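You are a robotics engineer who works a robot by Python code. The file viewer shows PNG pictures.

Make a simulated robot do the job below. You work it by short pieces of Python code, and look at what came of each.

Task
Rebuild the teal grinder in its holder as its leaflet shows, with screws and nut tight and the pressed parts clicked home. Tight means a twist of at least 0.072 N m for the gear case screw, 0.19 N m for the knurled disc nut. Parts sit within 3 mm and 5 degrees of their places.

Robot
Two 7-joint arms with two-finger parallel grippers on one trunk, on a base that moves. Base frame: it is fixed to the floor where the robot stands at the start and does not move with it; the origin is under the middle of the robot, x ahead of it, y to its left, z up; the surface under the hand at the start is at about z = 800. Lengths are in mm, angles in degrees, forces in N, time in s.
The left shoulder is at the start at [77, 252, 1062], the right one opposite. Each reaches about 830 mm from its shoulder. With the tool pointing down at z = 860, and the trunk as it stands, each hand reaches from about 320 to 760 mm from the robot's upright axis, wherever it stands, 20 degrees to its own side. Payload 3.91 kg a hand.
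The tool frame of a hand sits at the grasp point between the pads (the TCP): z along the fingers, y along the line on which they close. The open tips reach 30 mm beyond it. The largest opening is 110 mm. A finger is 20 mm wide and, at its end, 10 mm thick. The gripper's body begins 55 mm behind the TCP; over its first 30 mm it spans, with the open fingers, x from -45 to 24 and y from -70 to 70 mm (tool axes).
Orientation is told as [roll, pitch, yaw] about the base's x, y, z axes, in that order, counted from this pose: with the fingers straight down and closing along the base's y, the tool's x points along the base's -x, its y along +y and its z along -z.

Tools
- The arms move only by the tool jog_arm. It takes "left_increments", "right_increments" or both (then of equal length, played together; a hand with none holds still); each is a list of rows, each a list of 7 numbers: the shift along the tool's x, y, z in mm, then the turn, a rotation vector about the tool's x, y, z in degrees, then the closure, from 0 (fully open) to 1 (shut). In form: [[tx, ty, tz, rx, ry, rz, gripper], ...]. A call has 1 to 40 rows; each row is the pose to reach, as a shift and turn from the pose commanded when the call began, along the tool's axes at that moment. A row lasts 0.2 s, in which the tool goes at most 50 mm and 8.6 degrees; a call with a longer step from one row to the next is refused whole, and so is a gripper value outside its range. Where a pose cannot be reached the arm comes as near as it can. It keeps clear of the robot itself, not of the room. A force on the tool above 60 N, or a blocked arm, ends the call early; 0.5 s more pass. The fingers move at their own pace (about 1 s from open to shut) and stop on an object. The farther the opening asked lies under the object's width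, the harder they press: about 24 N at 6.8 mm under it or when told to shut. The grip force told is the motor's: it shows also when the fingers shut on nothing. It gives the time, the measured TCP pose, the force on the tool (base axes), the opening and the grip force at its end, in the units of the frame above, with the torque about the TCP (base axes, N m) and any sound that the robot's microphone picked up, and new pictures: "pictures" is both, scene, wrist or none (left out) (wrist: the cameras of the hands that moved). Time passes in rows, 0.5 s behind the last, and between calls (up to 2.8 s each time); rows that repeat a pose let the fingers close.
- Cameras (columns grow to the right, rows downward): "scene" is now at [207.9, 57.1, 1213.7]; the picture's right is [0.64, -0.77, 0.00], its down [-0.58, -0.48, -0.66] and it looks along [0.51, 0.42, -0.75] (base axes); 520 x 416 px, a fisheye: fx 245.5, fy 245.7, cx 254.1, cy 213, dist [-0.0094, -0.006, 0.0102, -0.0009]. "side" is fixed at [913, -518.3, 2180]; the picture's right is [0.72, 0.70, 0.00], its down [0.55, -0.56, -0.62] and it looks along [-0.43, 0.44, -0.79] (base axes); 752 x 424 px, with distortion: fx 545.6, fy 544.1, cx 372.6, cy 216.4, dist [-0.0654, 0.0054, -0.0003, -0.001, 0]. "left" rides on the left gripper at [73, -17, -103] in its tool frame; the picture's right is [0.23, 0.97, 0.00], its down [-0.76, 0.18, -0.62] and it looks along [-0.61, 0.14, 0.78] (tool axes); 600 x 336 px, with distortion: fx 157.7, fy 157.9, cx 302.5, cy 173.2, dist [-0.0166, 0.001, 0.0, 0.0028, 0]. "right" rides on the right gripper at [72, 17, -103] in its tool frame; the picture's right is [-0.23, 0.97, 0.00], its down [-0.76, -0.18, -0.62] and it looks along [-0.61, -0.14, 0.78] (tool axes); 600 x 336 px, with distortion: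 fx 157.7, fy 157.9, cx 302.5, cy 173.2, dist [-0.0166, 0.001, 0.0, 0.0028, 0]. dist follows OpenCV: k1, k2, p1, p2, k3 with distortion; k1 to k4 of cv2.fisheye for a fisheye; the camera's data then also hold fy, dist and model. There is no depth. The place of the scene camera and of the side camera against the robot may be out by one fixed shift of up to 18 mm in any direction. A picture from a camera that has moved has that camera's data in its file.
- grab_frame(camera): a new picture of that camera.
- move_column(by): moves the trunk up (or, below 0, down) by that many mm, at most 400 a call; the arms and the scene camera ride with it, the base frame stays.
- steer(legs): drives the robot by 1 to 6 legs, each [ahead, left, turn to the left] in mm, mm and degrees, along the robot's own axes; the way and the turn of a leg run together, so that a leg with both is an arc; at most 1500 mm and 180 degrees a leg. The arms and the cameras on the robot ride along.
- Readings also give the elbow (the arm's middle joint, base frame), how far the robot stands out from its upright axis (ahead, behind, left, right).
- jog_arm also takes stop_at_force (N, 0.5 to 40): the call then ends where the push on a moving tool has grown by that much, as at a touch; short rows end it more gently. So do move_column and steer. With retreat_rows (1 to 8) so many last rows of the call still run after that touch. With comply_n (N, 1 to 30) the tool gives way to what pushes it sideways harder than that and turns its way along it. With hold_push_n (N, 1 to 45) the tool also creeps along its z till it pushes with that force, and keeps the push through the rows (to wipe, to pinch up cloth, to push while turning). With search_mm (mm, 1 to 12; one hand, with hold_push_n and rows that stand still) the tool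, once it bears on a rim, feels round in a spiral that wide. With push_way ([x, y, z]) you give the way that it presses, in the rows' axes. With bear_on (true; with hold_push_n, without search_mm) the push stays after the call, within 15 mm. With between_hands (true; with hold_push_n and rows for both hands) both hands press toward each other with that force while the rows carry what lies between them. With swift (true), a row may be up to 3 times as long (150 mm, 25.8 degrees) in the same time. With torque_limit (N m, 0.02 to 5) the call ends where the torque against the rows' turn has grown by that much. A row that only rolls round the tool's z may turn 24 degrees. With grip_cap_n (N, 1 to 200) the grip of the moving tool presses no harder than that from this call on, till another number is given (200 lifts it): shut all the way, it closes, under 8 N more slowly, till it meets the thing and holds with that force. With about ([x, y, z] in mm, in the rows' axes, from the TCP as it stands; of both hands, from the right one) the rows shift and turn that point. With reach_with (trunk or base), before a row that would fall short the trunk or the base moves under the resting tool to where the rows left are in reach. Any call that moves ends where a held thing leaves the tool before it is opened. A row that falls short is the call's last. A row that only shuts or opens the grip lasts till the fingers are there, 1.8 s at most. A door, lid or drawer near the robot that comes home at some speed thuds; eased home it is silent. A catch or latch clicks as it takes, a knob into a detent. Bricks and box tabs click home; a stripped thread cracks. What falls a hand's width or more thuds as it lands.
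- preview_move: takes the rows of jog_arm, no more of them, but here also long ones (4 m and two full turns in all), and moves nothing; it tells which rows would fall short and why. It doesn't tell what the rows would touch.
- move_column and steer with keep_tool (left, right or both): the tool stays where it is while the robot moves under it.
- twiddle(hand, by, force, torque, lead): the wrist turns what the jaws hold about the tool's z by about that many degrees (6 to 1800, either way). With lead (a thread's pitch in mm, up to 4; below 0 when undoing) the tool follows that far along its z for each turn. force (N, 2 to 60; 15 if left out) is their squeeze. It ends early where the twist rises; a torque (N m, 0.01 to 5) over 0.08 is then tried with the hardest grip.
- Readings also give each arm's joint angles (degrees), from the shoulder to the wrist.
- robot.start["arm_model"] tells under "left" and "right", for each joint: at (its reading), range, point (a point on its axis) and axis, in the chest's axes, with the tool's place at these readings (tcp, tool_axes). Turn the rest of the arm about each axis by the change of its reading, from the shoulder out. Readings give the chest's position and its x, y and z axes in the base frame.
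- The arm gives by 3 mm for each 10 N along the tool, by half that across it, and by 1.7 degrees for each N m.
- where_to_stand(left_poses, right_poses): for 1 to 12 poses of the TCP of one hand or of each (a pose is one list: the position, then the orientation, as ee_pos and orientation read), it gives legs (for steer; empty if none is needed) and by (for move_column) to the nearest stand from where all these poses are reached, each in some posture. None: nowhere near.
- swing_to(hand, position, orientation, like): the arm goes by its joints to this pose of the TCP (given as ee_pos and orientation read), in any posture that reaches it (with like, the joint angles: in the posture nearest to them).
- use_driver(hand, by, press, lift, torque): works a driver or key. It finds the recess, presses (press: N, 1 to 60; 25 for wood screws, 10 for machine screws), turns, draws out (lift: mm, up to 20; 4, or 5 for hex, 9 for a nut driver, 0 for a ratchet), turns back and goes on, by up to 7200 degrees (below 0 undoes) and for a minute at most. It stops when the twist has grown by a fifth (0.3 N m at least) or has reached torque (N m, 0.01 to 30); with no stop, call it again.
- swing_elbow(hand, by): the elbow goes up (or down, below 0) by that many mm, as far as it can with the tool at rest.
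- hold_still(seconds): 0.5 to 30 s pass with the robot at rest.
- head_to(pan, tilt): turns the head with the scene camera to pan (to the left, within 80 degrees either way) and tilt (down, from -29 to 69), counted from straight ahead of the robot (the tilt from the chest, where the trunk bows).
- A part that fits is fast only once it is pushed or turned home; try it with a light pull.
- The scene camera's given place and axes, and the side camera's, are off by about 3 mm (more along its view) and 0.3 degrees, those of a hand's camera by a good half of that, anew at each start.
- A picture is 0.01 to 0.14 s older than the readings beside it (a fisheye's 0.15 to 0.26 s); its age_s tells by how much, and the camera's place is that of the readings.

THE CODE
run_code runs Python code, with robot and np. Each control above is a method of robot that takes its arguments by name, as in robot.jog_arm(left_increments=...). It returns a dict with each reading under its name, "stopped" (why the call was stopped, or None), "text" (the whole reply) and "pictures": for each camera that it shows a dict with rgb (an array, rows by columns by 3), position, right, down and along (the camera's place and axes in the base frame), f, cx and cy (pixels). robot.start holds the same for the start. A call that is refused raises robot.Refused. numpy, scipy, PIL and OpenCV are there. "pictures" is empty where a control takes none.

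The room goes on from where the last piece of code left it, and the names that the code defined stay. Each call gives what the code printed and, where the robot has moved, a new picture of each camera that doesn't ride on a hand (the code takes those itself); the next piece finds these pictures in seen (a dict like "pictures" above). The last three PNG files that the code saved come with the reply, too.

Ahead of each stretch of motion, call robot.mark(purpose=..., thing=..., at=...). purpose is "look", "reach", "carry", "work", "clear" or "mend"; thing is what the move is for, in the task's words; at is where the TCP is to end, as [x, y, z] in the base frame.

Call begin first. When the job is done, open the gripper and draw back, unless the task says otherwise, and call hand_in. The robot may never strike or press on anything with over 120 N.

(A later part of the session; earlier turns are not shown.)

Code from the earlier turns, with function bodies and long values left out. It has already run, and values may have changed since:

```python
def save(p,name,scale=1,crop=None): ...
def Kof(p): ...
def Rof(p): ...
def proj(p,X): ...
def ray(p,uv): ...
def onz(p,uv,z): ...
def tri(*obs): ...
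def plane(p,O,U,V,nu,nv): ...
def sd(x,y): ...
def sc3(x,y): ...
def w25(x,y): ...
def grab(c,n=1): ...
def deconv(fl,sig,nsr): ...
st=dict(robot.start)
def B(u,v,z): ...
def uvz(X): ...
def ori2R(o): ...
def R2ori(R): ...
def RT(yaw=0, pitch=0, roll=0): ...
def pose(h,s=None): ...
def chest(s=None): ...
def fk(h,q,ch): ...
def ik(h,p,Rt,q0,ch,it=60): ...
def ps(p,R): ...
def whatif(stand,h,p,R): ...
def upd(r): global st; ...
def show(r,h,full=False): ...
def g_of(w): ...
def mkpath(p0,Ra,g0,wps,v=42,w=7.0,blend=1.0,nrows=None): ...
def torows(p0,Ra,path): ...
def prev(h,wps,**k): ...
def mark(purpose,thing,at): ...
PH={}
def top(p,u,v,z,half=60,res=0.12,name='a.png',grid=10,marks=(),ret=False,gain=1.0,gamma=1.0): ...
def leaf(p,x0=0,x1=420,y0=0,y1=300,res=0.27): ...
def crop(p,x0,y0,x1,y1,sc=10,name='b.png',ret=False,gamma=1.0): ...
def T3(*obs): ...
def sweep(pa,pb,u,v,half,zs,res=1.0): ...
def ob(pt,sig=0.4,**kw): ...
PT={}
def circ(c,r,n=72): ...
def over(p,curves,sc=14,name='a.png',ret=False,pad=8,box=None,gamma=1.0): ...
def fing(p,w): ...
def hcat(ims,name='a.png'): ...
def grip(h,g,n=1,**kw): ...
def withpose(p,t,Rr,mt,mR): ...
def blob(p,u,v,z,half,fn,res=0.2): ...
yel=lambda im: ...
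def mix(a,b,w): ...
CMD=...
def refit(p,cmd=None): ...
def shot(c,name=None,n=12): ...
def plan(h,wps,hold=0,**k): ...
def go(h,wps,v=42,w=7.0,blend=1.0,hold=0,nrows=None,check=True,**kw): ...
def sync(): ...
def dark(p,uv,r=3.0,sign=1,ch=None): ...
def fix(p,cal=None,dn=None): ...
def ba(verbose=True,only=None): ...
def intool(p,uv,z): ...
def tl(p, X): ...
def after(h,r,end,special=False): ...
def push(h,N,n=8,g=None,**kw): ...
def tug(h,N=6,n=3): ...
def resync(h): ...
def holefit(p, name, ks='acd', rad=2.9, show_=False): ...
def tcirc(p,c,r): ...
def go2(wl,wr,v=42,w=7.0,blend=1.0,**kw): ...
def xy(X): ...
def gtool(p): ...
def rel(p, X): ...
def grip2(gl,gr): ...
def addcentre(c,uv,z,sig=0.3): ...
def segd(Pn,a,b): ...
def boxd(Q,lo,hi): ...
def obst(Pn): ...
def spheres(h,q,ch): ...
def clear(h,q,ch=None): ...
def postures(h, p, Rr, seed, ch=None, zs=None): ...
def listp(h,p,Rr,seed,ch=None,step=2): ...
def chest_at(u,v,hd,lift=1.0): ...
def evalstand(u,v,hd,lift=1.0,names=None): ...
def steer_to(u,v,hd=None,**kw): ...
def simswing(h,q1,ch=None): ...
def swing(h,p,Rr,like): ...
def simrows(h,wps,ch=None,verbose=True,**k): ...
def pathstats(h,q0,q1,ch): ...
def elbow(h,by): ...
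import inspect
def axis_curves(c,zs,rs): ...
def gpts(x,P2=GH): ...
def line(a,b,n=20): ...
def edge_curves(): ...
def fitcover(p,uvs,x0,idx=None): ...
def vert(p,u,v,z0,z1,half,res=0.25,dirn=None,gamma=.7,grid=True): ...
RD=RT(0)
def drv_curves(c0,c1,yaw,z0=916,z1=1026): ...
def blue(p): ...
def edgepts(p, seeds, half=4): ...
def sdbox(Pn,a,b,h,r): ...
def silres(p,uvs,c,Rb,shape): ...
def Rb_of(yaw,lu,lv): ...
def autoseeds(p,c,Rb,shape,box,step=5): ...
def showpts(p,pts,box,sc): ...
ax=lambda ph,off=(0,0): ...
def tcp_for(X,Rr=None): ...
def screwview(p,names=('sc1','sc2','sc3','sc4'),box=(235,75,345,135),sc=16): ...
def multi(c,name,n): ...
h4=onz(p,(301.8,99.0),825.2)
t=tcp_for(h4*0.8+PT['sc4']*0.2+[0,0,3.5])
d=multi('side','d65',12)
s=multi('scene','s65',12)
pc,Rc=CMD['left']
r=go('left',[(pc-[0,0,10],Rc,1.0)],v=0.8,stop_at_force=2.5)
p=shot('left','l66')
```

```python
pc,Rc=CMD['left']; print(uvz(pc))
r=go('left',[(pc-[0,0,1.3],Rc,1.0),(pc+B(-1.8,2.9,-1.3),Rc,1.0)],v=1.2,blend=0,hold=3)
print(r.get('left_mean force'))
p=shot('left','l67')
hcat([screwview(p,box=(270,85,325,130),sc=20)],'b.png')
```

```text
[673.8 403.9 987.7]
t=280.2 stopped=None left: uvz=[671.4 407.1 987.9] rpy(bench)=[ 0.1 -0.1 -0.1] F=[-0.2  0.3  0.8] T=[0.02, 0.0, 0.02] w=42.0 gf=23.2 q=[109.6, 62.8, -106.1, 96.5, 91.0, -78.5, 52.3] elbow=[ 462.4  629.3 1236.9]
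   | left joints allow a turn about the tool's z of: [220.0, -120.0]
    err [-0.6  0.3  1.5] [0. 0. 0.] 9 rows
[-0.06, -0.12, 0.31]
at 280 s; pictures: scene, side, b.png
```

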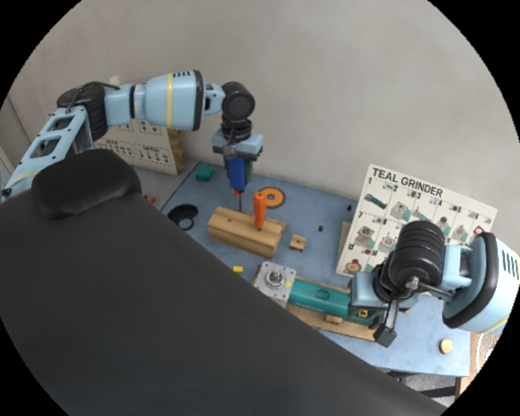

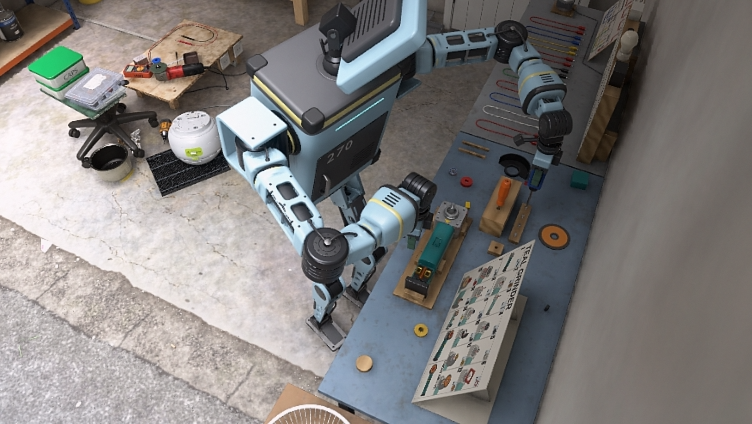

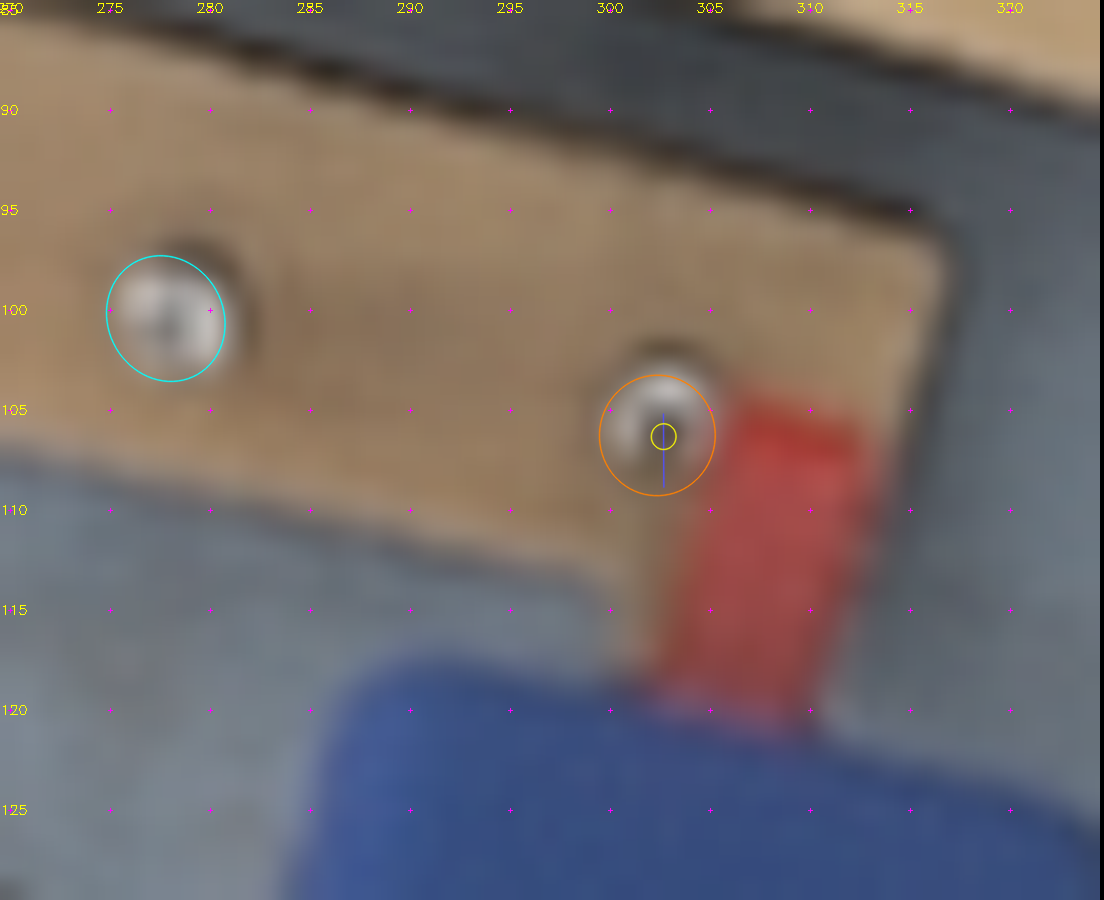

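```python
pc,Rc=CMD['left']; print(uvz(pc))
r=go('left',[(pc+B(0.2,0,22),Rc,1.0)],v=3.5)
p=shot('left','l68'); d=multi('side','d68',12); s=multi('scene','s68',12)
hcat([screwview(p,box=(270,85,325,130),sc=20),vert(d,670.6,406.8,800,900,24,0.12,gamma=.6),vert(s,670.6,406.8,800,900,24,0.12)],'b.png')
```

```text
[671.8 406.9 986.8]
t=282.3 stopped=None left: uvz=[ 672.9  407.7 1008.2] rpy(bench)=[ 0.1 -0.2 -0.1] F=[ 1.  -0.4 -3.4] T=[0.02, 0.0, -0.04] w=42.0 gf=24.1 q=[111.3, 63.3, -104.7, 97.0, 92.0, -81.3, 52.2] elbow=[ 463.1  630.2 1244.5]
   | left joints allow a turn about the tool's z of: [220.0, -120.0]
    err [ 0.9  0.8 -0.6] [ 0.03 -0.09 -0.  ] 9 rows
at 282 s; pictures: scene, side, b.png
```

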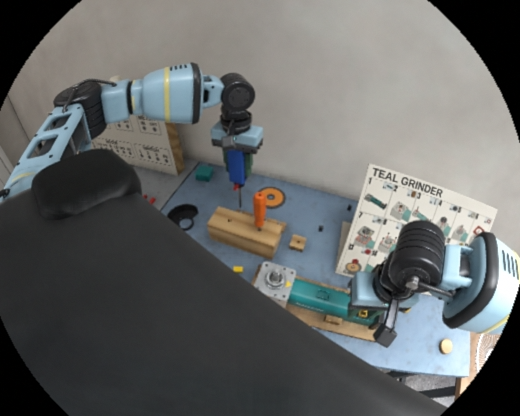

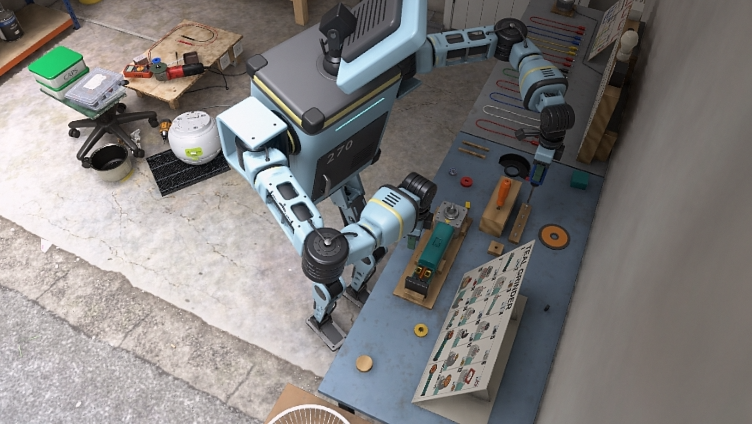

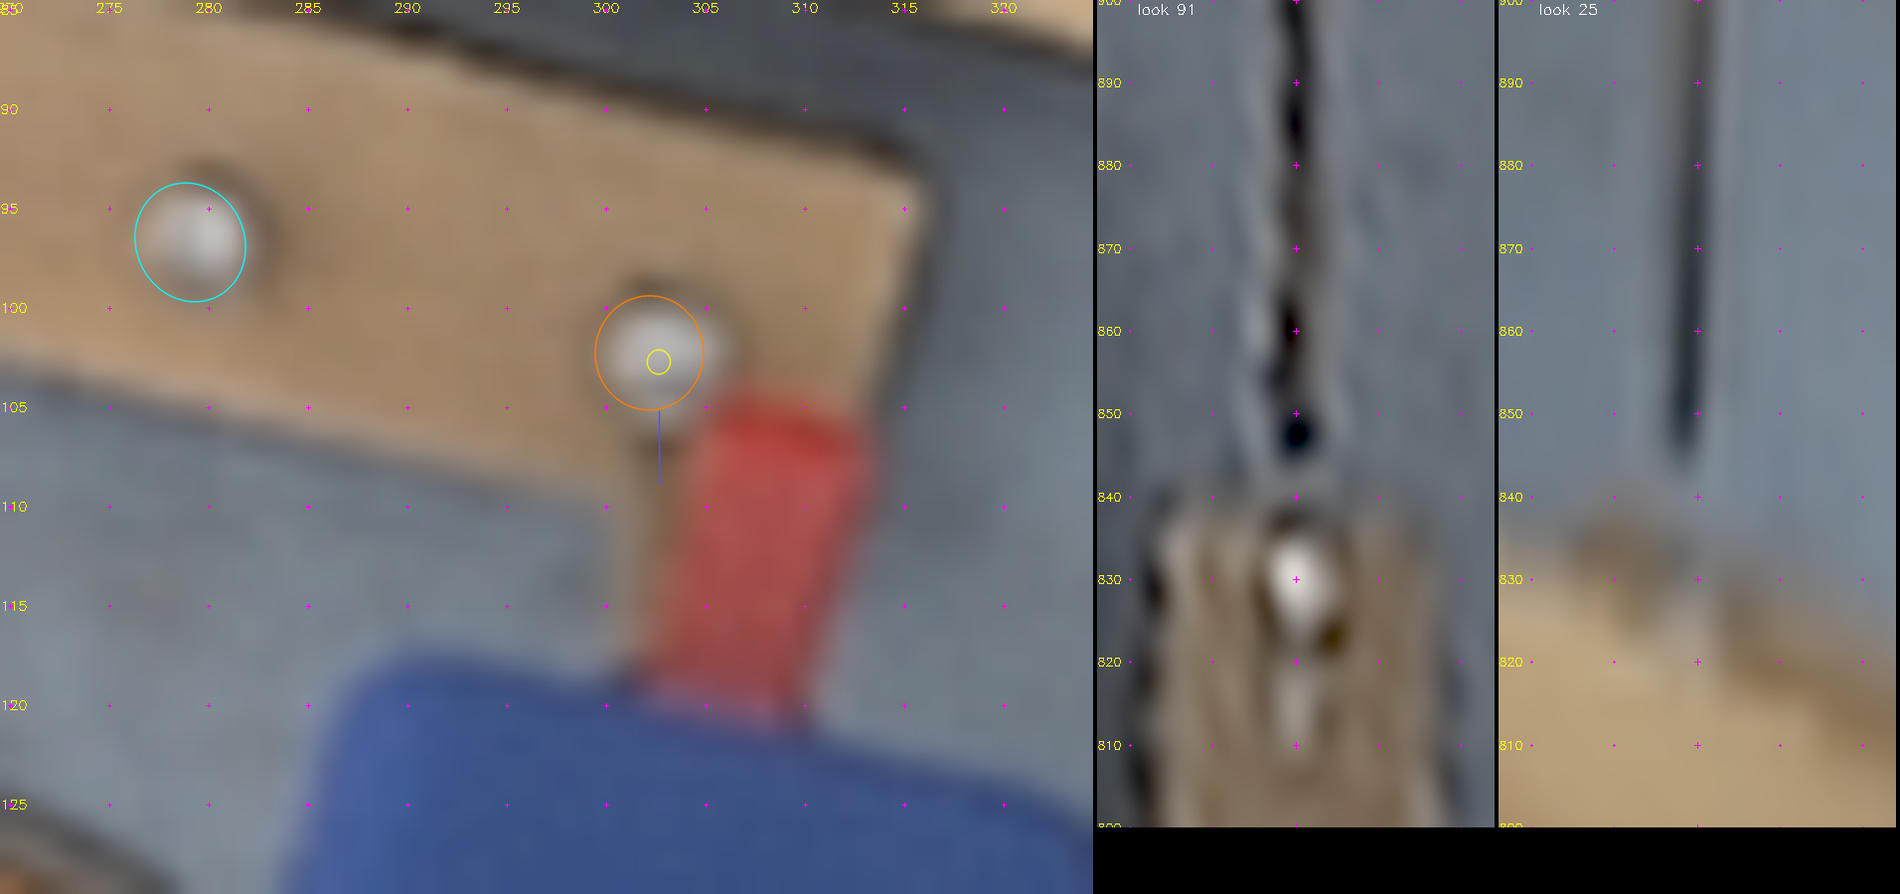

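```python
TIP=np.array([1.5,0,165.0])
pc,Rc=CMD['left']; u0=uvz(pc); print(u0)
X=B(671.9,407.1,0)
r=go('left',[(X+[0,0,992],Rc,1.0),(X+[0,0,985.8],Rc,1.0)],v=4,hold=3); print(r.get('left_mean force'))
p=shot('left','l69')
r=go('left',[(X+[0,0,981.3],Rc,1.0)],v=3,hold=3); print(r.get('left_mean force'))
p2=shot('left','l70')
hcat([screwview(a,box=(290,95,320,125),sc=25) for a in(p,p2)],'b.png')
```

```text
[ 672.   406.9 1008.8]
t=284.6 stopped=None left: uvz=[672.8 406.4 988.4] rpy(bench)=[ 0.1 -0.2 -0.1] F=[-0.2  0.9  2. ] T=[0.05, -0.02, -0.02] w=42.0 gf=23.2 q=[108.8, 62.8, -105.0, 96.4, 90.6, -78.8, 52.2] elbow=[ 463.4  626.9 1235.3]
   | left joints allow a turn about the tool's z of: [220.0, -120.0]
    err [ 0.9 -0.7  2.6] [ 0.03 -0.09 -0.  ] 11 rows
[-0.17, 0.24, 2.45]
t=286.1 stopped=None left: uvz=[672.5 406.2 988.4] rpy(bench)=[ 0.1 -0.5  0. ] F=[-1.2  0.6 12.7] T=[0.06, 0.16, 0.05] w=42.0 gf=23.4 q=[108.7, 62.9, -104.9, 96.5, 90.4, -78.7, 52.4] elbow=[ 460.5  628.  1236.7]
   | left joints allow a turn about the tool's z of: [220.0, -120.0]
    err [ 0.6 -0.9  7.1] [ 0.13 -0.38  0.1 ] 7 rows
[-0.64, 0.3, 11.66]
at 289 s; pictures: scene, side, b.png
```

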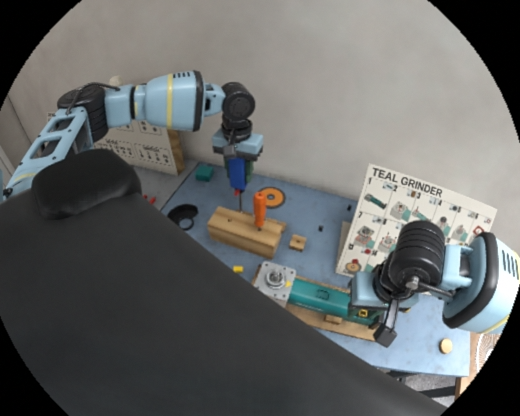

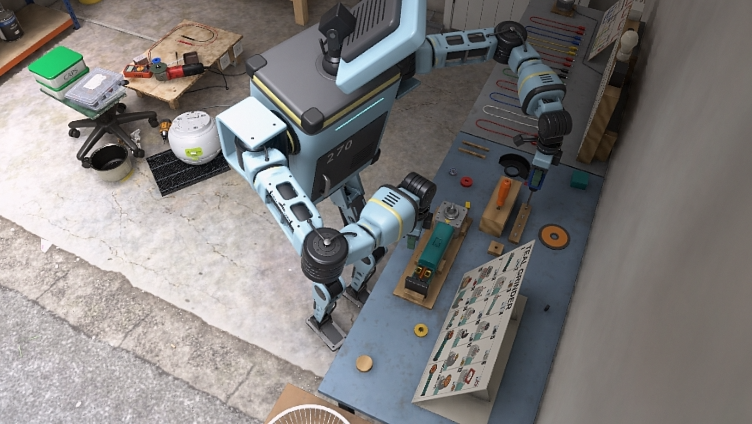

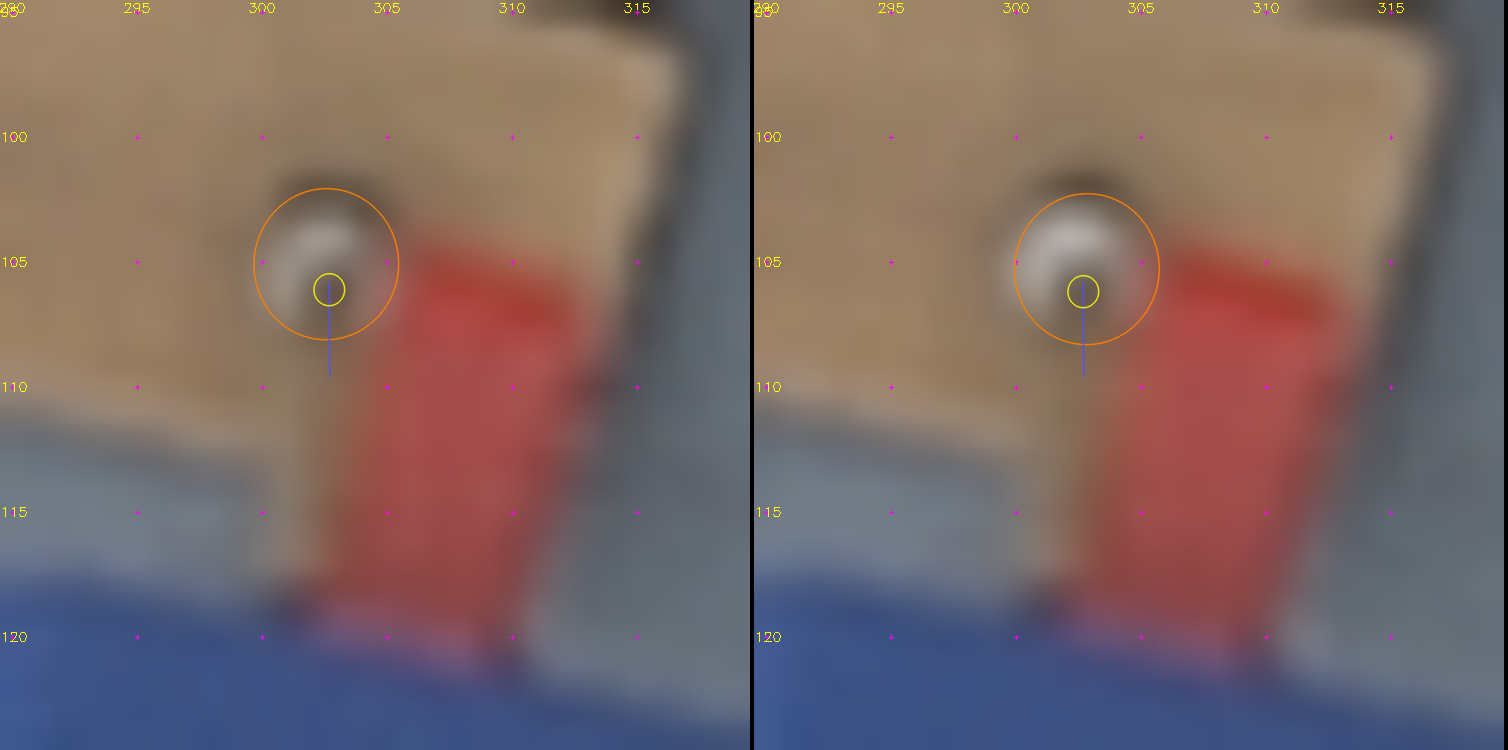

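```python
r=go('left',[(X+B(-0.5,0.2,987),Rc,1.0),(X+B(-0.5,0.2,989),Rc,1.0),(X+B(-0.5,0,1008),Rc,1.0)],v=3,blend=0)
p=shot('left','l71'); d=multi('side','d71',12); s=multi('scene','s71',12)
hcat([screwview(p,box=(270,85,325,130),sc=20),vert(d,670.6,406.8,800,900,24,0.12,gamma=.6),vert(s,670.6,406.8,800,900,24,0.12)],'b.png')
```

```text
t=294.7 stopped=None left: uvz=[ 671.6  408.5 1007.5] rpy(bench)=[ 0.1 -0.1 -0.1] F=[ 0.1 -0.3 -2.7] T=[0.0, -0.01, 0.0] w=42.0 gf=23.3 q=[110.2, 63.4, -103.5, 97.0, 91.6, -81.5, 52.1] elbow=[ 462.5  629.1 1241.4]
   | left joints allow a turn about the tool's z of: [220.0, -120.0]
    err [ 0.2  1.4 -0.5] [0. 0. 0.] 11 rows
at 295 s; pictures: scene, side, b.png
```

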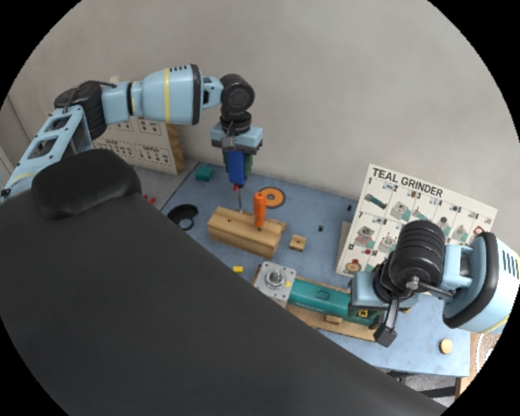

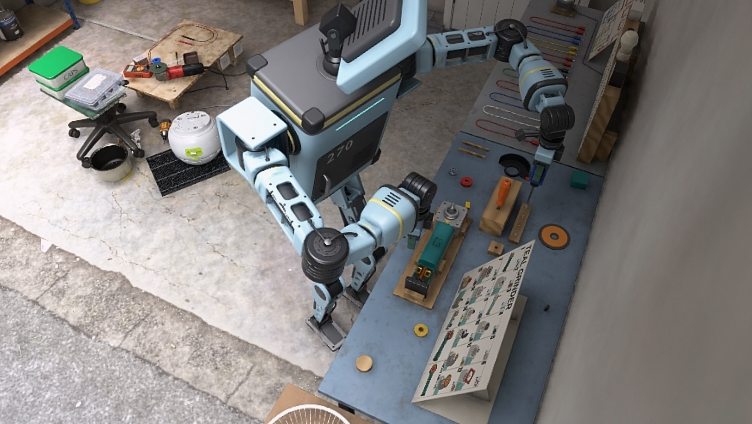

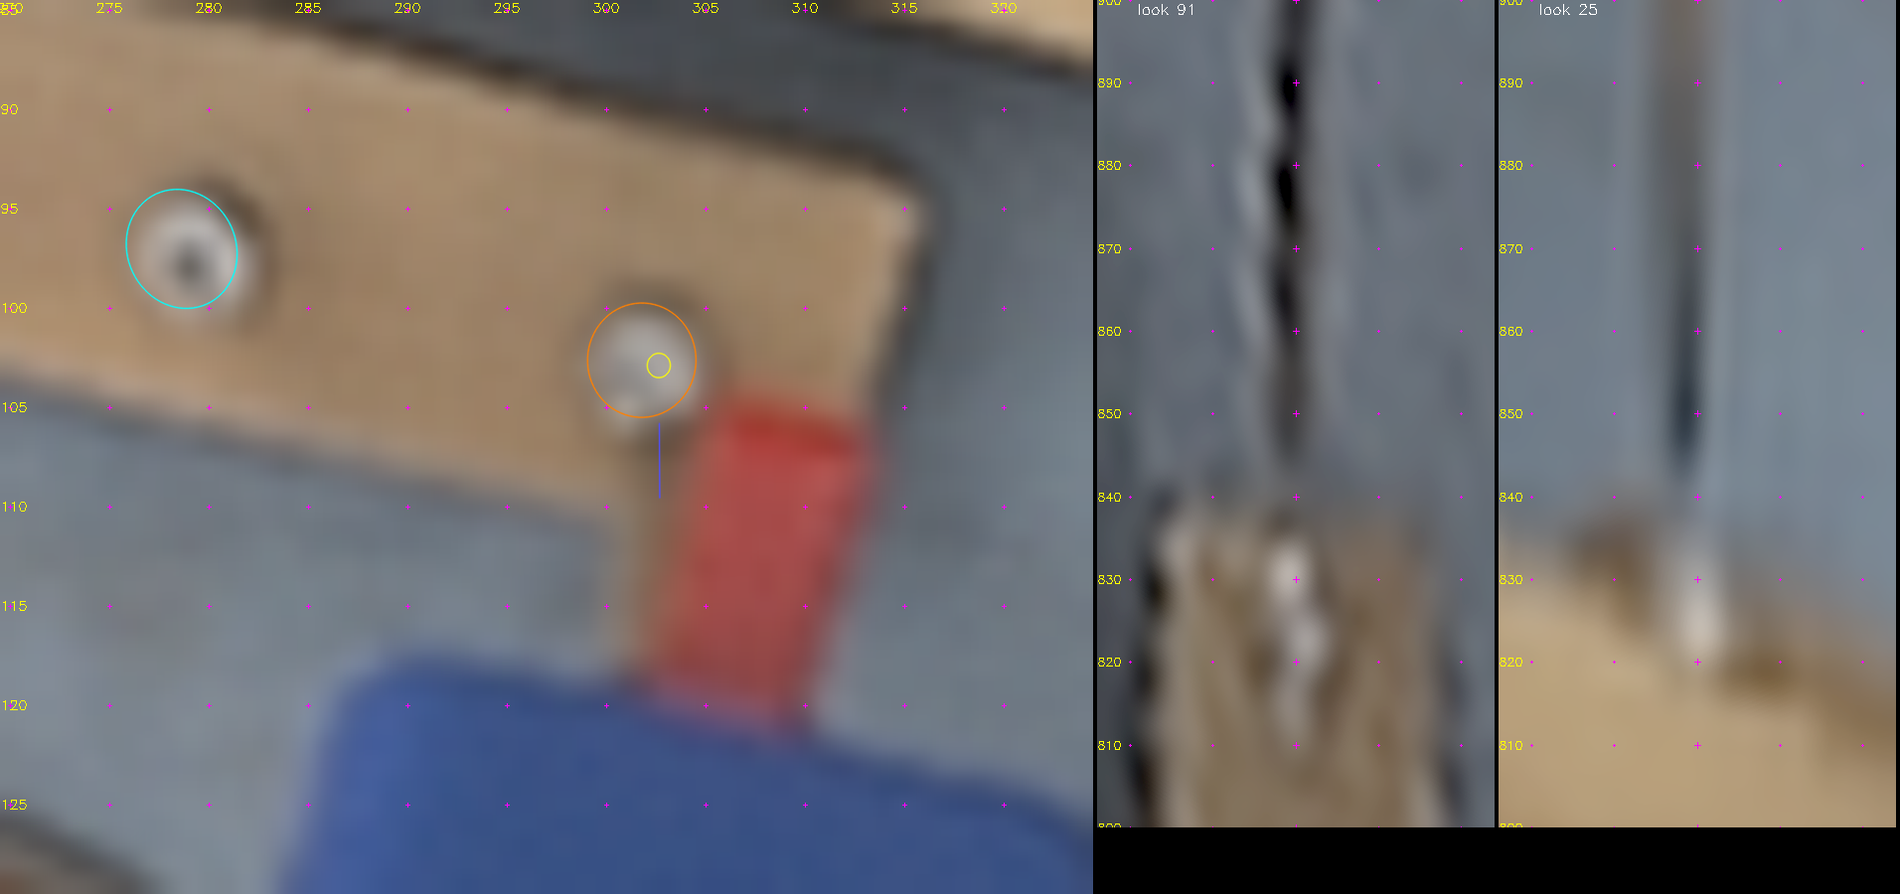

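```python
HOLE=B(595.3,406.9,870)
mark('carry','electric driver',tcp_for(B(595.3,406.9,806)))
t=tcp_for(HOLE+[0,0,6])
r=go('left',[(B(671.5,407,1050),RD,1.0),(xy(t)+[0,0,1050],RD,1.0),(t,RD,1.0)],v=24)
p=shot('left','l72'); q=shot('right','r72')
def tipview(p,X,r_,box,sc):
    t0=tl(p,TIP)[0]; return over(p,[circ(X,r_),np.array([tl(p,TIP-[0,0,a])[0] for a in (20,0)]),circ(np.r_[t0[:2],X[2]],1.0)],sc,box=box,ret=True,gamma=.8)
hcat([tipview(p,HOLE,4.5,(290,92,320,122),28),vert(q,595.3,406.9,850,950,24,0.12)],'b.png'); print(uvz(tl(p,TIP)[0]))
```

```text
t=296.7 stopped=None left: uvz=[ 597.1  405.3 1041.4] rpy(bench)=[ 0.1 -0.1 -0.1] F=[ 0.3  0.9 -2.6] T=[0.0, 0.02, 0.01] w=42.0 gf=23.2 q=[115.2, 71.6, -102.4, 115.5, 92.1, -86.6, 62.5] elbow=[ 428.   665.8 1248.6]
   | left joints allow a turn about the tool's z of: [230.0, -110.0]
    err [ 0.3 -1.6  0.4] [ 0.13 -0.06 -0.1 ] 8 rows
[595.5 406.4 876.2]
at 297 s; pictures: scene, side, b.png
```

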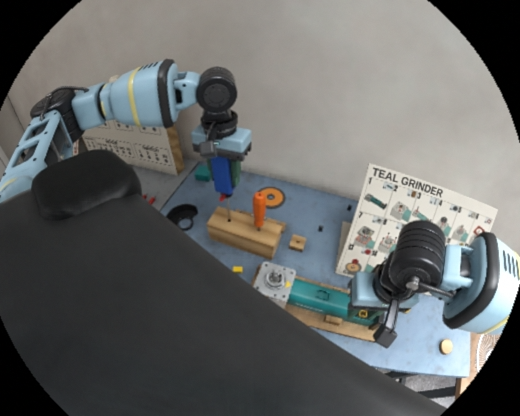

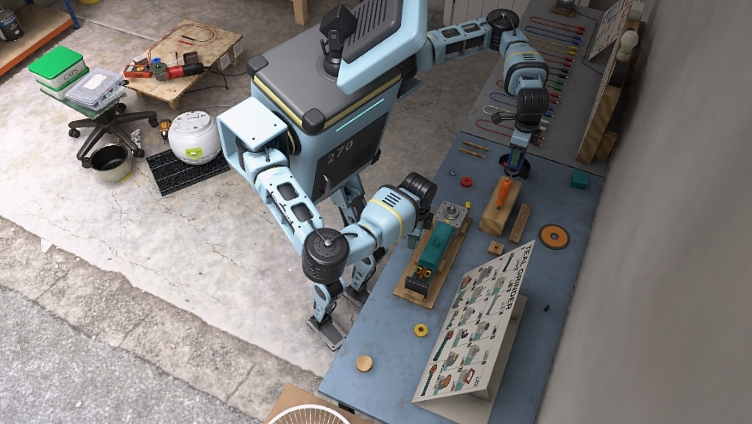

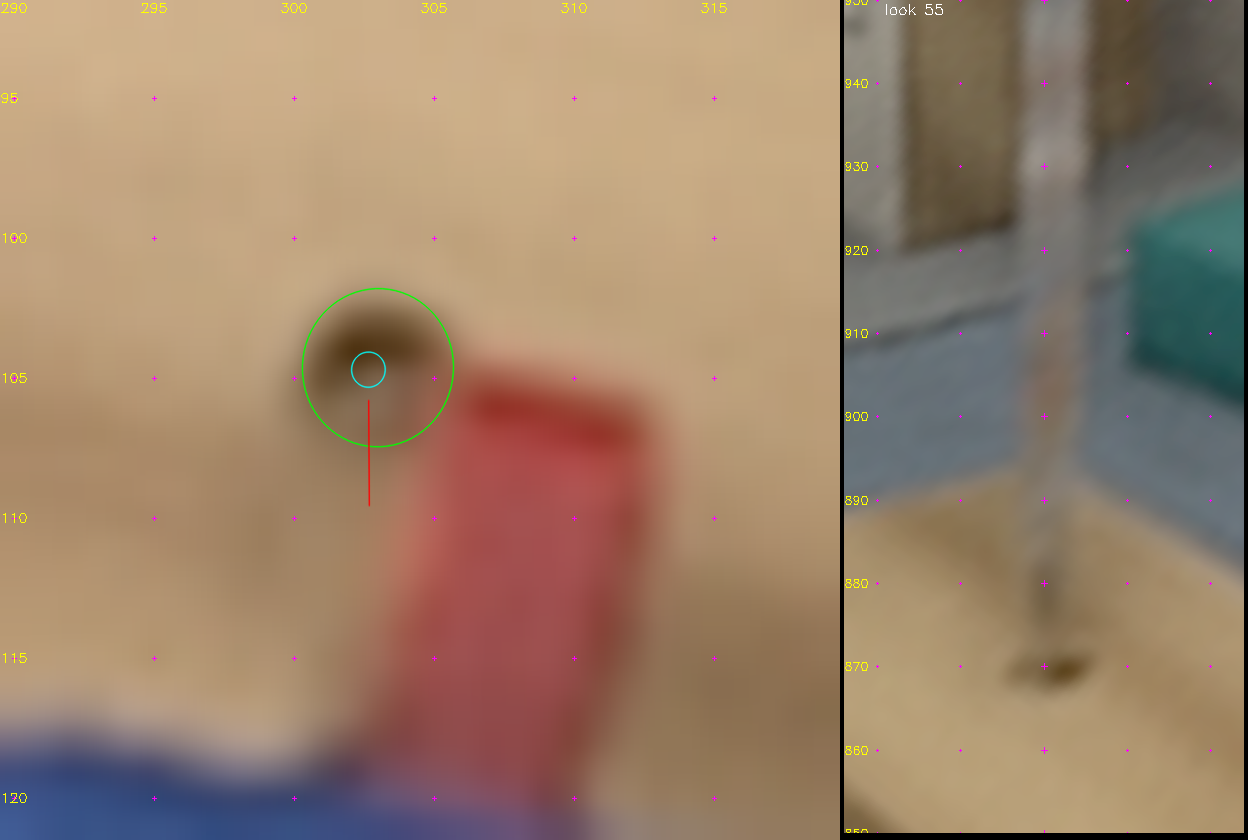

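```python
pc,Rc=CMD['left']; u0=uvz(pc); print(u0)
r=go('left',[(B(u0[0]-0.3,u0[1]+0.3,971.3),RD,1.0)],v=5,stop_at_force=6)
print(r['stopped'])
```

```text
[ 596.9  406.4 1041.1]
t=300.1 stopped=None left: uvz=[596.  406.6 970.8] rpy(bench)=[-0.2 -0.1  0.1] F=[ 2.8  0.2 -3.1] T=[0.11, -0.23, 0.03] w=42.0 gf=23.5 q=[107.7, 70.5, -106.6, 114.1, 85.5, -77.3, 62.9] elbow=[ 431.9  660.3 1231.8]
   | left joints allow a turn about the tool's z of: [230.0, -110.0]
    err [-0.6 -0.1 -0.5] [-0.16 -0.16  0.1 ] 16 rows
None
at 300 s; pictures: scene, side
```

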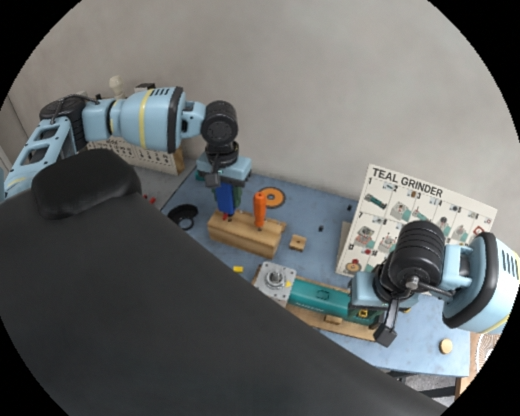

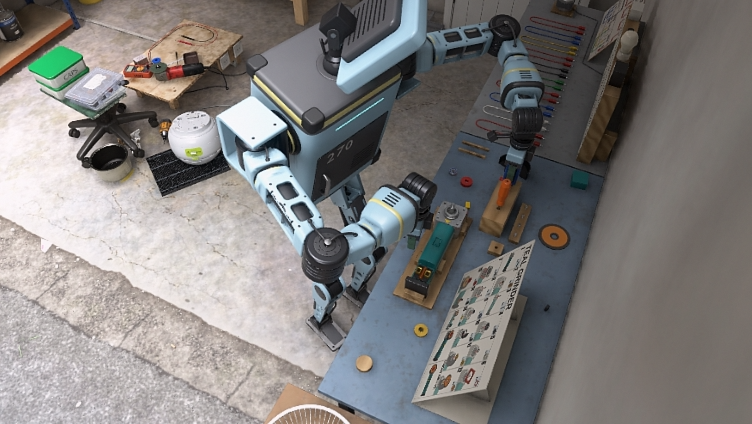

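```python
ch=chest(); qn=np.array(st['left_joint angles'])
print('wrist in tool',(lambda f:(f[1].T@(f[2][5]-f[0])).round(0))(fk('left',qn,ch)))
src=inspect.getsource(obst).replace("[572,388,880],[618,426,1026]","[574,385,890],[617,429,1026]"); exec(src)
def handclear(p,Rr):
    T_=lambda x:p+Rr@np.array(x,float); S_=[(T_([0,0,-140]),46,'flange'),(T_([0,0,-140-75]),58,'wrist')]
    for y in(-55,-28,0,28,55):
        for x in(-28,8):
            for z in(-72,-100): S_.append((T_([x,y,z]),19,'body'))
    S_+=[(T_([82,-17,-115]),27,'cam'),(T_([60,0,-150]),18,'cam')]
    Pn=np.array([s[0] for s in S_]); rr=np.array([s[1] for s in S_]); out=[]
    for k,d in obst(Pn).items(): i=(d-rr).argmin(); out.append((int(round((d-rr)[i])),k,S_[i][2]))
    return min(out)
for n in('sc1','sc2','sc3','sc4'):
    print(n)
    for pit in(0,15,-15):
        print('  pitch',pit,[ (yaw,handclear(PT[n]-[0,0,2]-RT(yaw,pit)@np.array([0,0,26.]),RT(yaw,pit))[0]) for yaw in range(-210,61,15)])
```

```text
wrist in tool [  -0.   -0. -190.]
sc1
  pitch 0 [(-210, 22), (-195, 20), (-180, 13), (-165, -1), (-150, -11), (-135, -8), (-120, -4), (-105, -5), (-90, 3), (-75, 1), (-60, -12), (-45, -34), (-30, -26), (-15, -5), (0, 13), (15, 19), (30, 5), (45, -4), (60, -5)]
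  pitch 15 [(-210, -20), (-195, -18), (-180, -16), (-165, -31), (-150, -15), (-135, -9), (-120, -1), (-105, 12), (-90, 15), (-75, 4), (-60, -3), (-45, -4), (-30, 1), (-15, 11), (0, 23), (15, 35), (30, 29), (45, 15), (60, 1)]
  pitch -15 [(-210, 33), (-195, 36), (-180, 39), (-165, 25), (-150, 11), (-135, 0), (-120, -5), (-105, -4), (-90, -15), (-75, -20), (-60, -20), (-45, -17), (-30, -20), (-15, -18), (0, -11), (15, -13), (30, -17), (45, -7), (60, -5)]
sc2
  pitch 0 [(-210, 3), (-195, 10), (-180, 7), (-165, -1), (-150, 3), (-135, -9), (-120, -21), (-105, -15), (-90, -13), (-75, -14), (-60, -27), (-45, -14), (-30, -13), (-15, -29), (0, -22), (15, -5), (30, 5), (45, 8), (60, -3)]
  pitch 15 [(-210, -24), (-195, -27), (-180, -30), (-165, -27), (-150, -24), (-135, -29), (-120, -19), (-105, -18), (-90, -8), (-75, 6), (-60, 6), (-45, -5), (-30, -13), (-15, -13), (0, -7), (15, 4), (30, 16), (45, 9), (60, 2)]
  pitch -15 [(-210, 29), (-195, 32), (-180, 33), (-165, 19), (-150, 8), (-135, 6), (-120, 3), (-105, -10), (-90, -15), (-75, -18), (-60, -27), (-45, -27), (-30, -18), (-15, -27), (0, -30), (15, -27), (30, -19), (45, -21), (60, -24)]
sc3
  pitch 0 [(-210, -11), (-195, -1), (-180, 7), (-165, -7), (-150, -17), (-135, -19), (-120, -9), (-105, -16), (-90, -11), (-75, -7), (-60, -27), (-45, -27), (-30, -27), (-15, -15), (0, -16), (15, -37), (30, -23), (45, -10), (60, -17)]
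  pitch 15 [(-210, -30), (-195, -32), (-180, -25), (-165, -19), (-150, -20), (-135, -19), (-120, -16), (-105, -28), (-90, -12), (-75, -7), (-60, -9), (-45, -16), (-30, -13), (-15, -2), (0, -3), (15, -3), (30, 3), (45, 8), (60, -4)]
  pitch -15 [(-210, 11), (-195, 25), (-180, 33), (-165, 19), (-150, 6), (-135, -5), (-120, -14), (-105, -17), (-90, -19), (-75, -19), (-60, -20), (-45, -26), (-30, -30), (-15, -32), (0, -25), (15, -19), (30, -20), (45, -16), (60, -16)]
sc4
  pitch 0 [(-210, -7), (-195, 0), (-180, 7), (-165, 0), (-150, -7), (-135, -19), (-120, -19), (-105, -19), (-90, -19), (-75, -19), (-60, -17), (-45, -4), (-30, -23), (-15, -27), (0, -27), (15, -18), (30, -14), (45, -12), (60, -17)]
  pitch 15 [(-210, -30), (-195, -34), (-180, -35), (-165, -34), (-150, -30), (-135, -21), (-120, -19), (-105, -19), (-90, -19), (-75, -8), (-60, -8), (-45, -16), (-30, -19), (-15, -19), (0, -16), (15, -9), (30, 2), (45, 14), (60, 6)]
  pitch -15 [(-210, 16), (-195, 26), (-180, 33), (-165, 26), (-150, 16), (-135, 2), (-120, -13), (-105, -19), (-90, -19), (-75, -19), (-60, -19), (-45, -21), (-30, -30), (-15, -34), (0, -35), (15, -34), (30, -30), (45, -28), (60, -19)]
at 300 s; pictures: none, as the robot has not moved
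```

```python
def handclear(p,Rr):
    T_=lambda x:p+Rr@np.array(x,float); S_=[(T_([0,0,-140]),46,'flange'),(T_([0,0,-190]),62,'wrist')]
    for y in(-55,-28,0,28,55):
        for x in(-28,8):
            for z in(-72,-100): S_.append((T_([x,y,z]),19,'body'))
    S_+=[(T_([82,-17,-115]),27,'cam'),(T_([60,0,-150]),18,'cam')]
    Pn=np.array([s[0] for s in S_]); rr=np.array([s[1] for s in S_]); out=[]
    for k,d in obst(Pn).items(): i=(d-rr).argmin(); out.append((int(round((d-rr)[i])),k,S_[i][2]))
    return min(out)
GP=np.array([0,0,26.])
for n in('sc1','sc2','sc3','sc4'): print(n,[(pit,handclear(PT[n]-[0,0,2]-RT(-180,pit)@GP,RT(-180,pit))) for pit in(-10,-15)])
for n in('ca','cb','cc','cd'): print(n,[(yaw,handclear(xy(PT[n])+[0,0,886]-RT(yaw,-15)@GP,RT(yaw,-15))[0]) for yaw in range(-210,-44,15)])
hcat([vert(PH['l42'],670.6,286.7,800,835,12,0.04),vert(PH['l27'],670.6,406.8,800,835,12,0.04),vert(PH['l40'],670.6,326.5,800,835,12,0.04)])
```

```text
sc1 [(-10, (30, 'orange', 'body')), (-15, (39, 'block', 'body'))]
sc2 [(-10, (24, 'blue', 'body')), (-15, (33, 'blue', 'body'))]
sc3 [(-10, (24, 'blue', 'body')), (-15, (33, 'blue', 'body'))]
sc4 [(-10, (24, 'blue', 'body')), (-15, (33, 'blue', 'body'))]
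ca [(-210, 70), (-195, 42), (-180, 20), (-165, 15), (-150, 31), (-135, 41), (-120, 65), (-105, 70), (-90, 73), (-75, 81), (-60, 81), (-45, 87)]
cb [(-210, 15), (-195, 19), (-180, 6), (-165, -18), (-150, -15), (-135, -6), (-120, 4), (-105, 19), (-90, 15), (-75, 21), (-60, 25), (-45, 27)]
cc [(-210, 62), (-195, 56), (-180, 54), (-165, 33), (-150, 8), (-135, 0), (-120, 16), (-105, 44), (-90, 58), (-75, 54), (-60, 57), (-45, 65)]
cd [(-210, 101), (-195, 98), (-180, 70), (-165, 49), (-150, 42), (-135, 53), (-120, 76), (-105, 102), (-90, 98), (-75, 102), (-60, 109), (-45, 110)]
at 300 s; pictures: a.png
```

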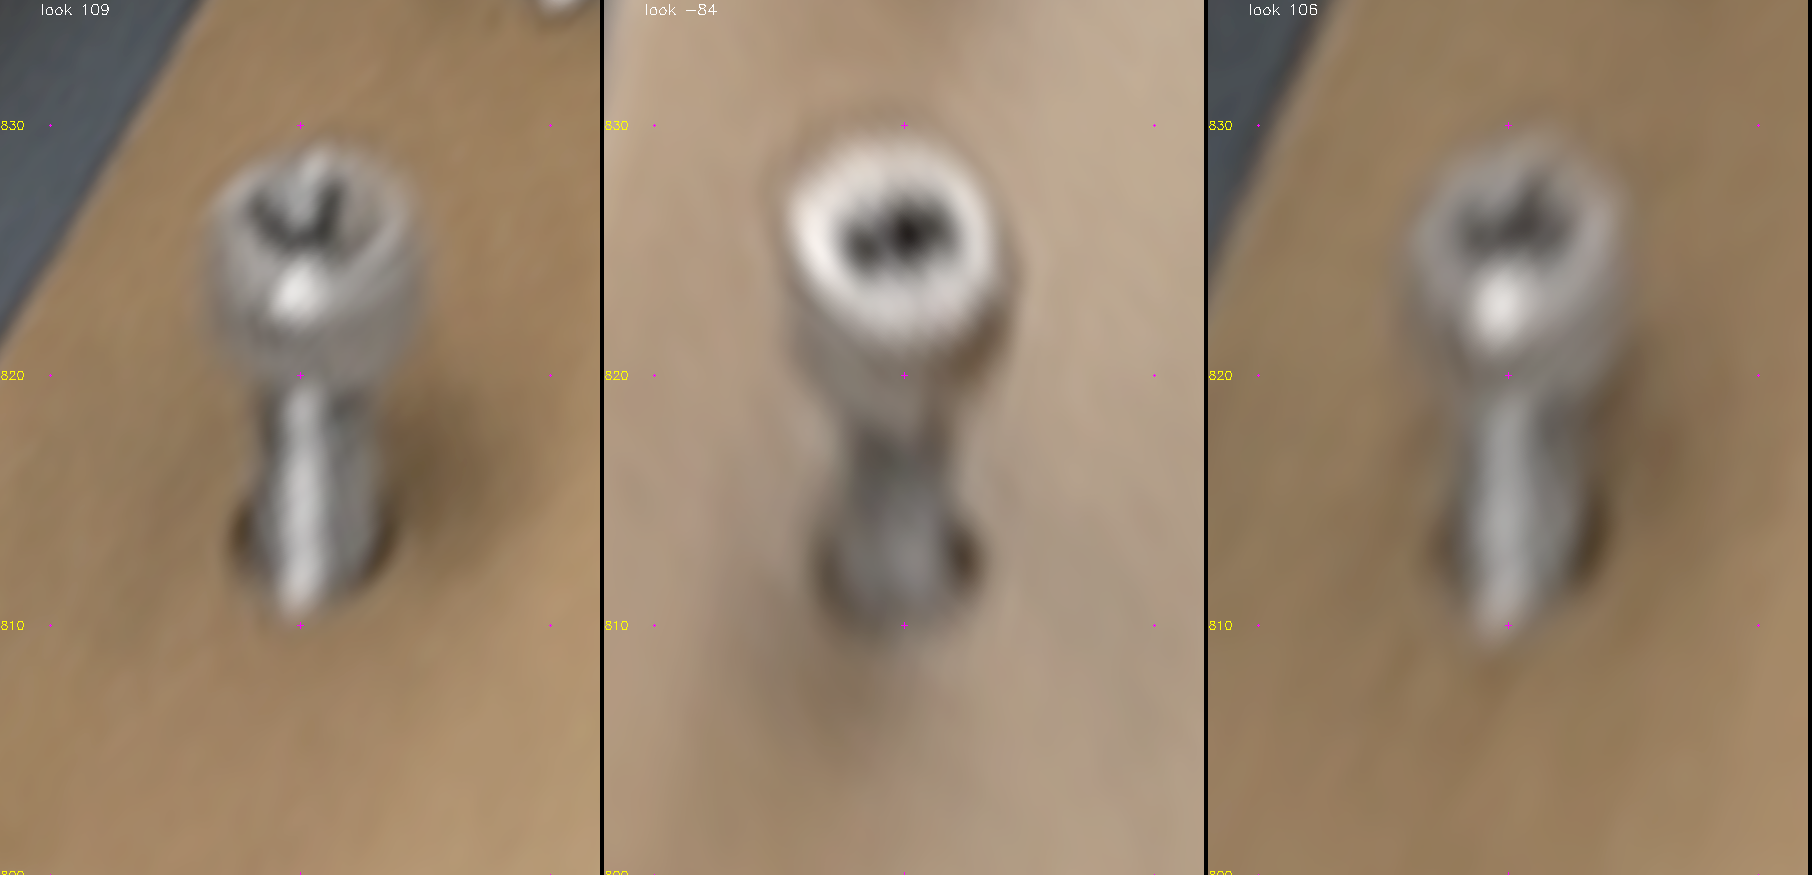

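```python
PIT=-12; RS=RT(-180,PIT)
def pinch_tcp(X,Rr): return np.asarray(X)-Rr@GP     # X: middle of the screw's head
h4=PT['sc4']-[0,0,1.9]
hov=pinch_tcp(h4,RS)+[0,0,22]
wps=[(B(596,406.7,1066),RD,g_of(52)),(B(680,406,1066),RT(-60),g_of(30)),(B(690,406,1010),RT(-165,-6),g_of(20)),(B(686,406.5,965),RS,g_of(20)),(hov,RS,g_of(20))]
q_,w_=simrows('left',wps,w=8.0); print(prev('left',wps,w=8.0))
```

```text
[596. 407. 981.] [ 109.   71. -106.  114.   86.  -79.   63.] 0 elbow z 1233 [(8, 'blue', 'body'), (43, 'orange', 'body')]
[ 596.  407. 1013.] [ 112.   71. -104.  115.   89.  -83.   63.] 0 elbow z 1242 [(40, 'blue', 'body'), (73, 'orange', 'body')]
[ 597.  407. 1050.] [ 116.   71. -102.  115.   93.  -88.   62.] 0 elbow z 1251 [(77, 'blue', 'body'), (110, 'orange', 'body')]
[ 604.  407. 1065.] [ 117.   71. -101.  113.   94.  -89.   56.] 0 elbow z 1256 [(92, 'blue', 'body'), (125, 'orange', 'body')]
[ 614.  406. 1066.] [ 117.   70. -101.  111.   94.  -89.   47.] 0 elbow z 1257 [(93, 'blue', 'body'), (126, 'orange', 'body')]
[ 625.  406. 1066.] [ 117.   68. -101.  108.   94.  -89.   38.] 0 elbow z 1257 [(93, 'blue', 'body'), (126, 'orange', 'body')]
[ 636.  406. 1066.] [ 116.   67. -101.  106.   95.  -89.   28.] 0 elbow z 1258 [(93, 'blue', 'body'), (127, 'orange', 'body')]
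[ 647.  406. 1066.] [ 116.   66. -101.  103.   95.  -89.   19.] 0 elbow z 1258 [(93, 'blue', 'body'), (128, 'orange', 'body')]
[ 658.  406. 1066.] [ 116.   65. -100.  100.   95.  -89.   10.] 0 elbow z 1259 [(94, 'blue', 'body'), (130, 'orange', 'body')]
[ 668.  406. 1066.] [ 115.   64. -100.   98.   95.  -89.    1.] 0 elbow z 1259 [(93, 'blue', 'body'), (130, 'wall', 'body')]
[ 678.  406. 1065.] [ 115.   63. -100.   95.   95.  -89.   -8.] 0 elbow z 1259 [(93, 'blue', 'body'), (120, 'wall', 'body')]
[ 681.  406. 1062.] [ 114.   62. -100.   94.   95.  -88.  -17.] 0 elbow z 1257 [(90, 'blue', 'body'), (117, 'wall', 'body')]
[ 681.  406. 1058.] [ 114.   62. -100.   94.   95.  -88.  -25.] 0 elbow z 1255 [(86, 'blue', 'body'), (116, 'wall', 'body')]
[ 682.  406. 1054.] [ 113.   62. -100.   94.   95.  -87.  -33.] 0 elbow z 1254 [(82, 'blue', 'body'), (117, 'wall', 'body')]
[ 683.  406. 1050.] [ 112.   62. -100.   93.   96.  -87.  -41.] 0 elbow z 1252 [(78, 'blue', 'body'), (119, 'wall', 'body')]
[ 684.  406. 1046.] [ 112.   62. -100.   92.   96.  -87.  -50.] 0 elbow z 1250 [(75, 'blue', 'body'), (117, 'wall', 'body')]
[ 684.  406. 1041.] [ 111.   62. -100.   92.   96.  -86.  -58.] 0 elbow z 1248 [(71, 'blue', 'body'), (116, 'wall', 'body')]
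[ 685.  406. 1037.] [ 111.   62. -100.   91.   96.  -86.  -66.] 0 elbow z 1247 [(68, 'blue', 'body'), (116, 'wall', 'body')]
[ 686.  406. 1033.] [ 110.   61. -100.   91.   97.  -86.  -74.] 0 elbow z 1245 [(64, 'blue', 'body'), (117, 'wall', 'body')]
[ 687.  406. 1029.] [109.  61. -99.  90.  97. -86. -82.] 0 elbow z 1243 [(60, 'blue', 'body'), (118, 'wall', 'wrist')]
[ 687.  406. 1025.] [109.  61. -99.  89.  97. -86. -90.] 0 elbow z 1241 [(57, 'blue', 'body'), (107, 'wall', 'cam')]
[ 688.  406. 1021.] [108.  60. -99.  88.  97. -86. -98.] 0 elbow z 1240 [(55, 'blue', 'body'), (97, 'wall', 'cam')]
[ 689.  406. 1016.] [ 108.   60.  -99.   88.   97.  -86. -107.] 0 elbow z 1238 [(54, 'blue', 'body'), (87, 'wall', 'cam')]
[ 690.  406. 1012.] [ 107.   59.  -99.   87.   97.  -86. -115.] 0 elbow z 1236 [(54, 'blue', 'body'), (79, 'wall', 'cam')]
[ 689.  406. 1000.] [ 106.   58. -100.   85.   98.  -86. -123.] 0 elbow z 1232 [(50, 'blue', 'body'), (72, 'wall', 'cam')]
[687. 406. 979.] [ 104.   57. -100.   82.   99.  -86. -132.] 0 elbow z 1223 [(41, 'blue', 'body'), (65, 'wall', 'cam')]
[684. 406. 950.] [ 101.   55. -101.   80.   99.  -84. -137.] 0 elbow z 1212 [(36, 'blue', 'body'), (57, 'orange', 'body')]
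[680. 407. 910.] [  97.   54. -102.   78.   98.  -80. -138.] 0 elbow z 1196 [(32, 'blue', 'body'), (42, 'orange', 'body')]
[677. 407. 881.] [  94.   53. -103.   77.   97.  -77. -139.] 0 elbow z 1183 [(19, 'blue', 'fore'), (38, 'orange', 'body')]
[676. 407. 871.] [  93.   52. -103.   76.   97.  -76. -139.] 0 elbow z 1179 [(11, 'blue', 'fore'), (37, 'orange', 'body')]
left hand would fall short: row 29, 30 (row 29: joint 6, 7 at its end (1 is at the shoulder); short by 2.0 mm and 36.0 degrees; another posture of the arm reaches the last pose; with reach_with the robot looks for a place from which the rows are in reach)
at 300 s; pictures: scene, side
```

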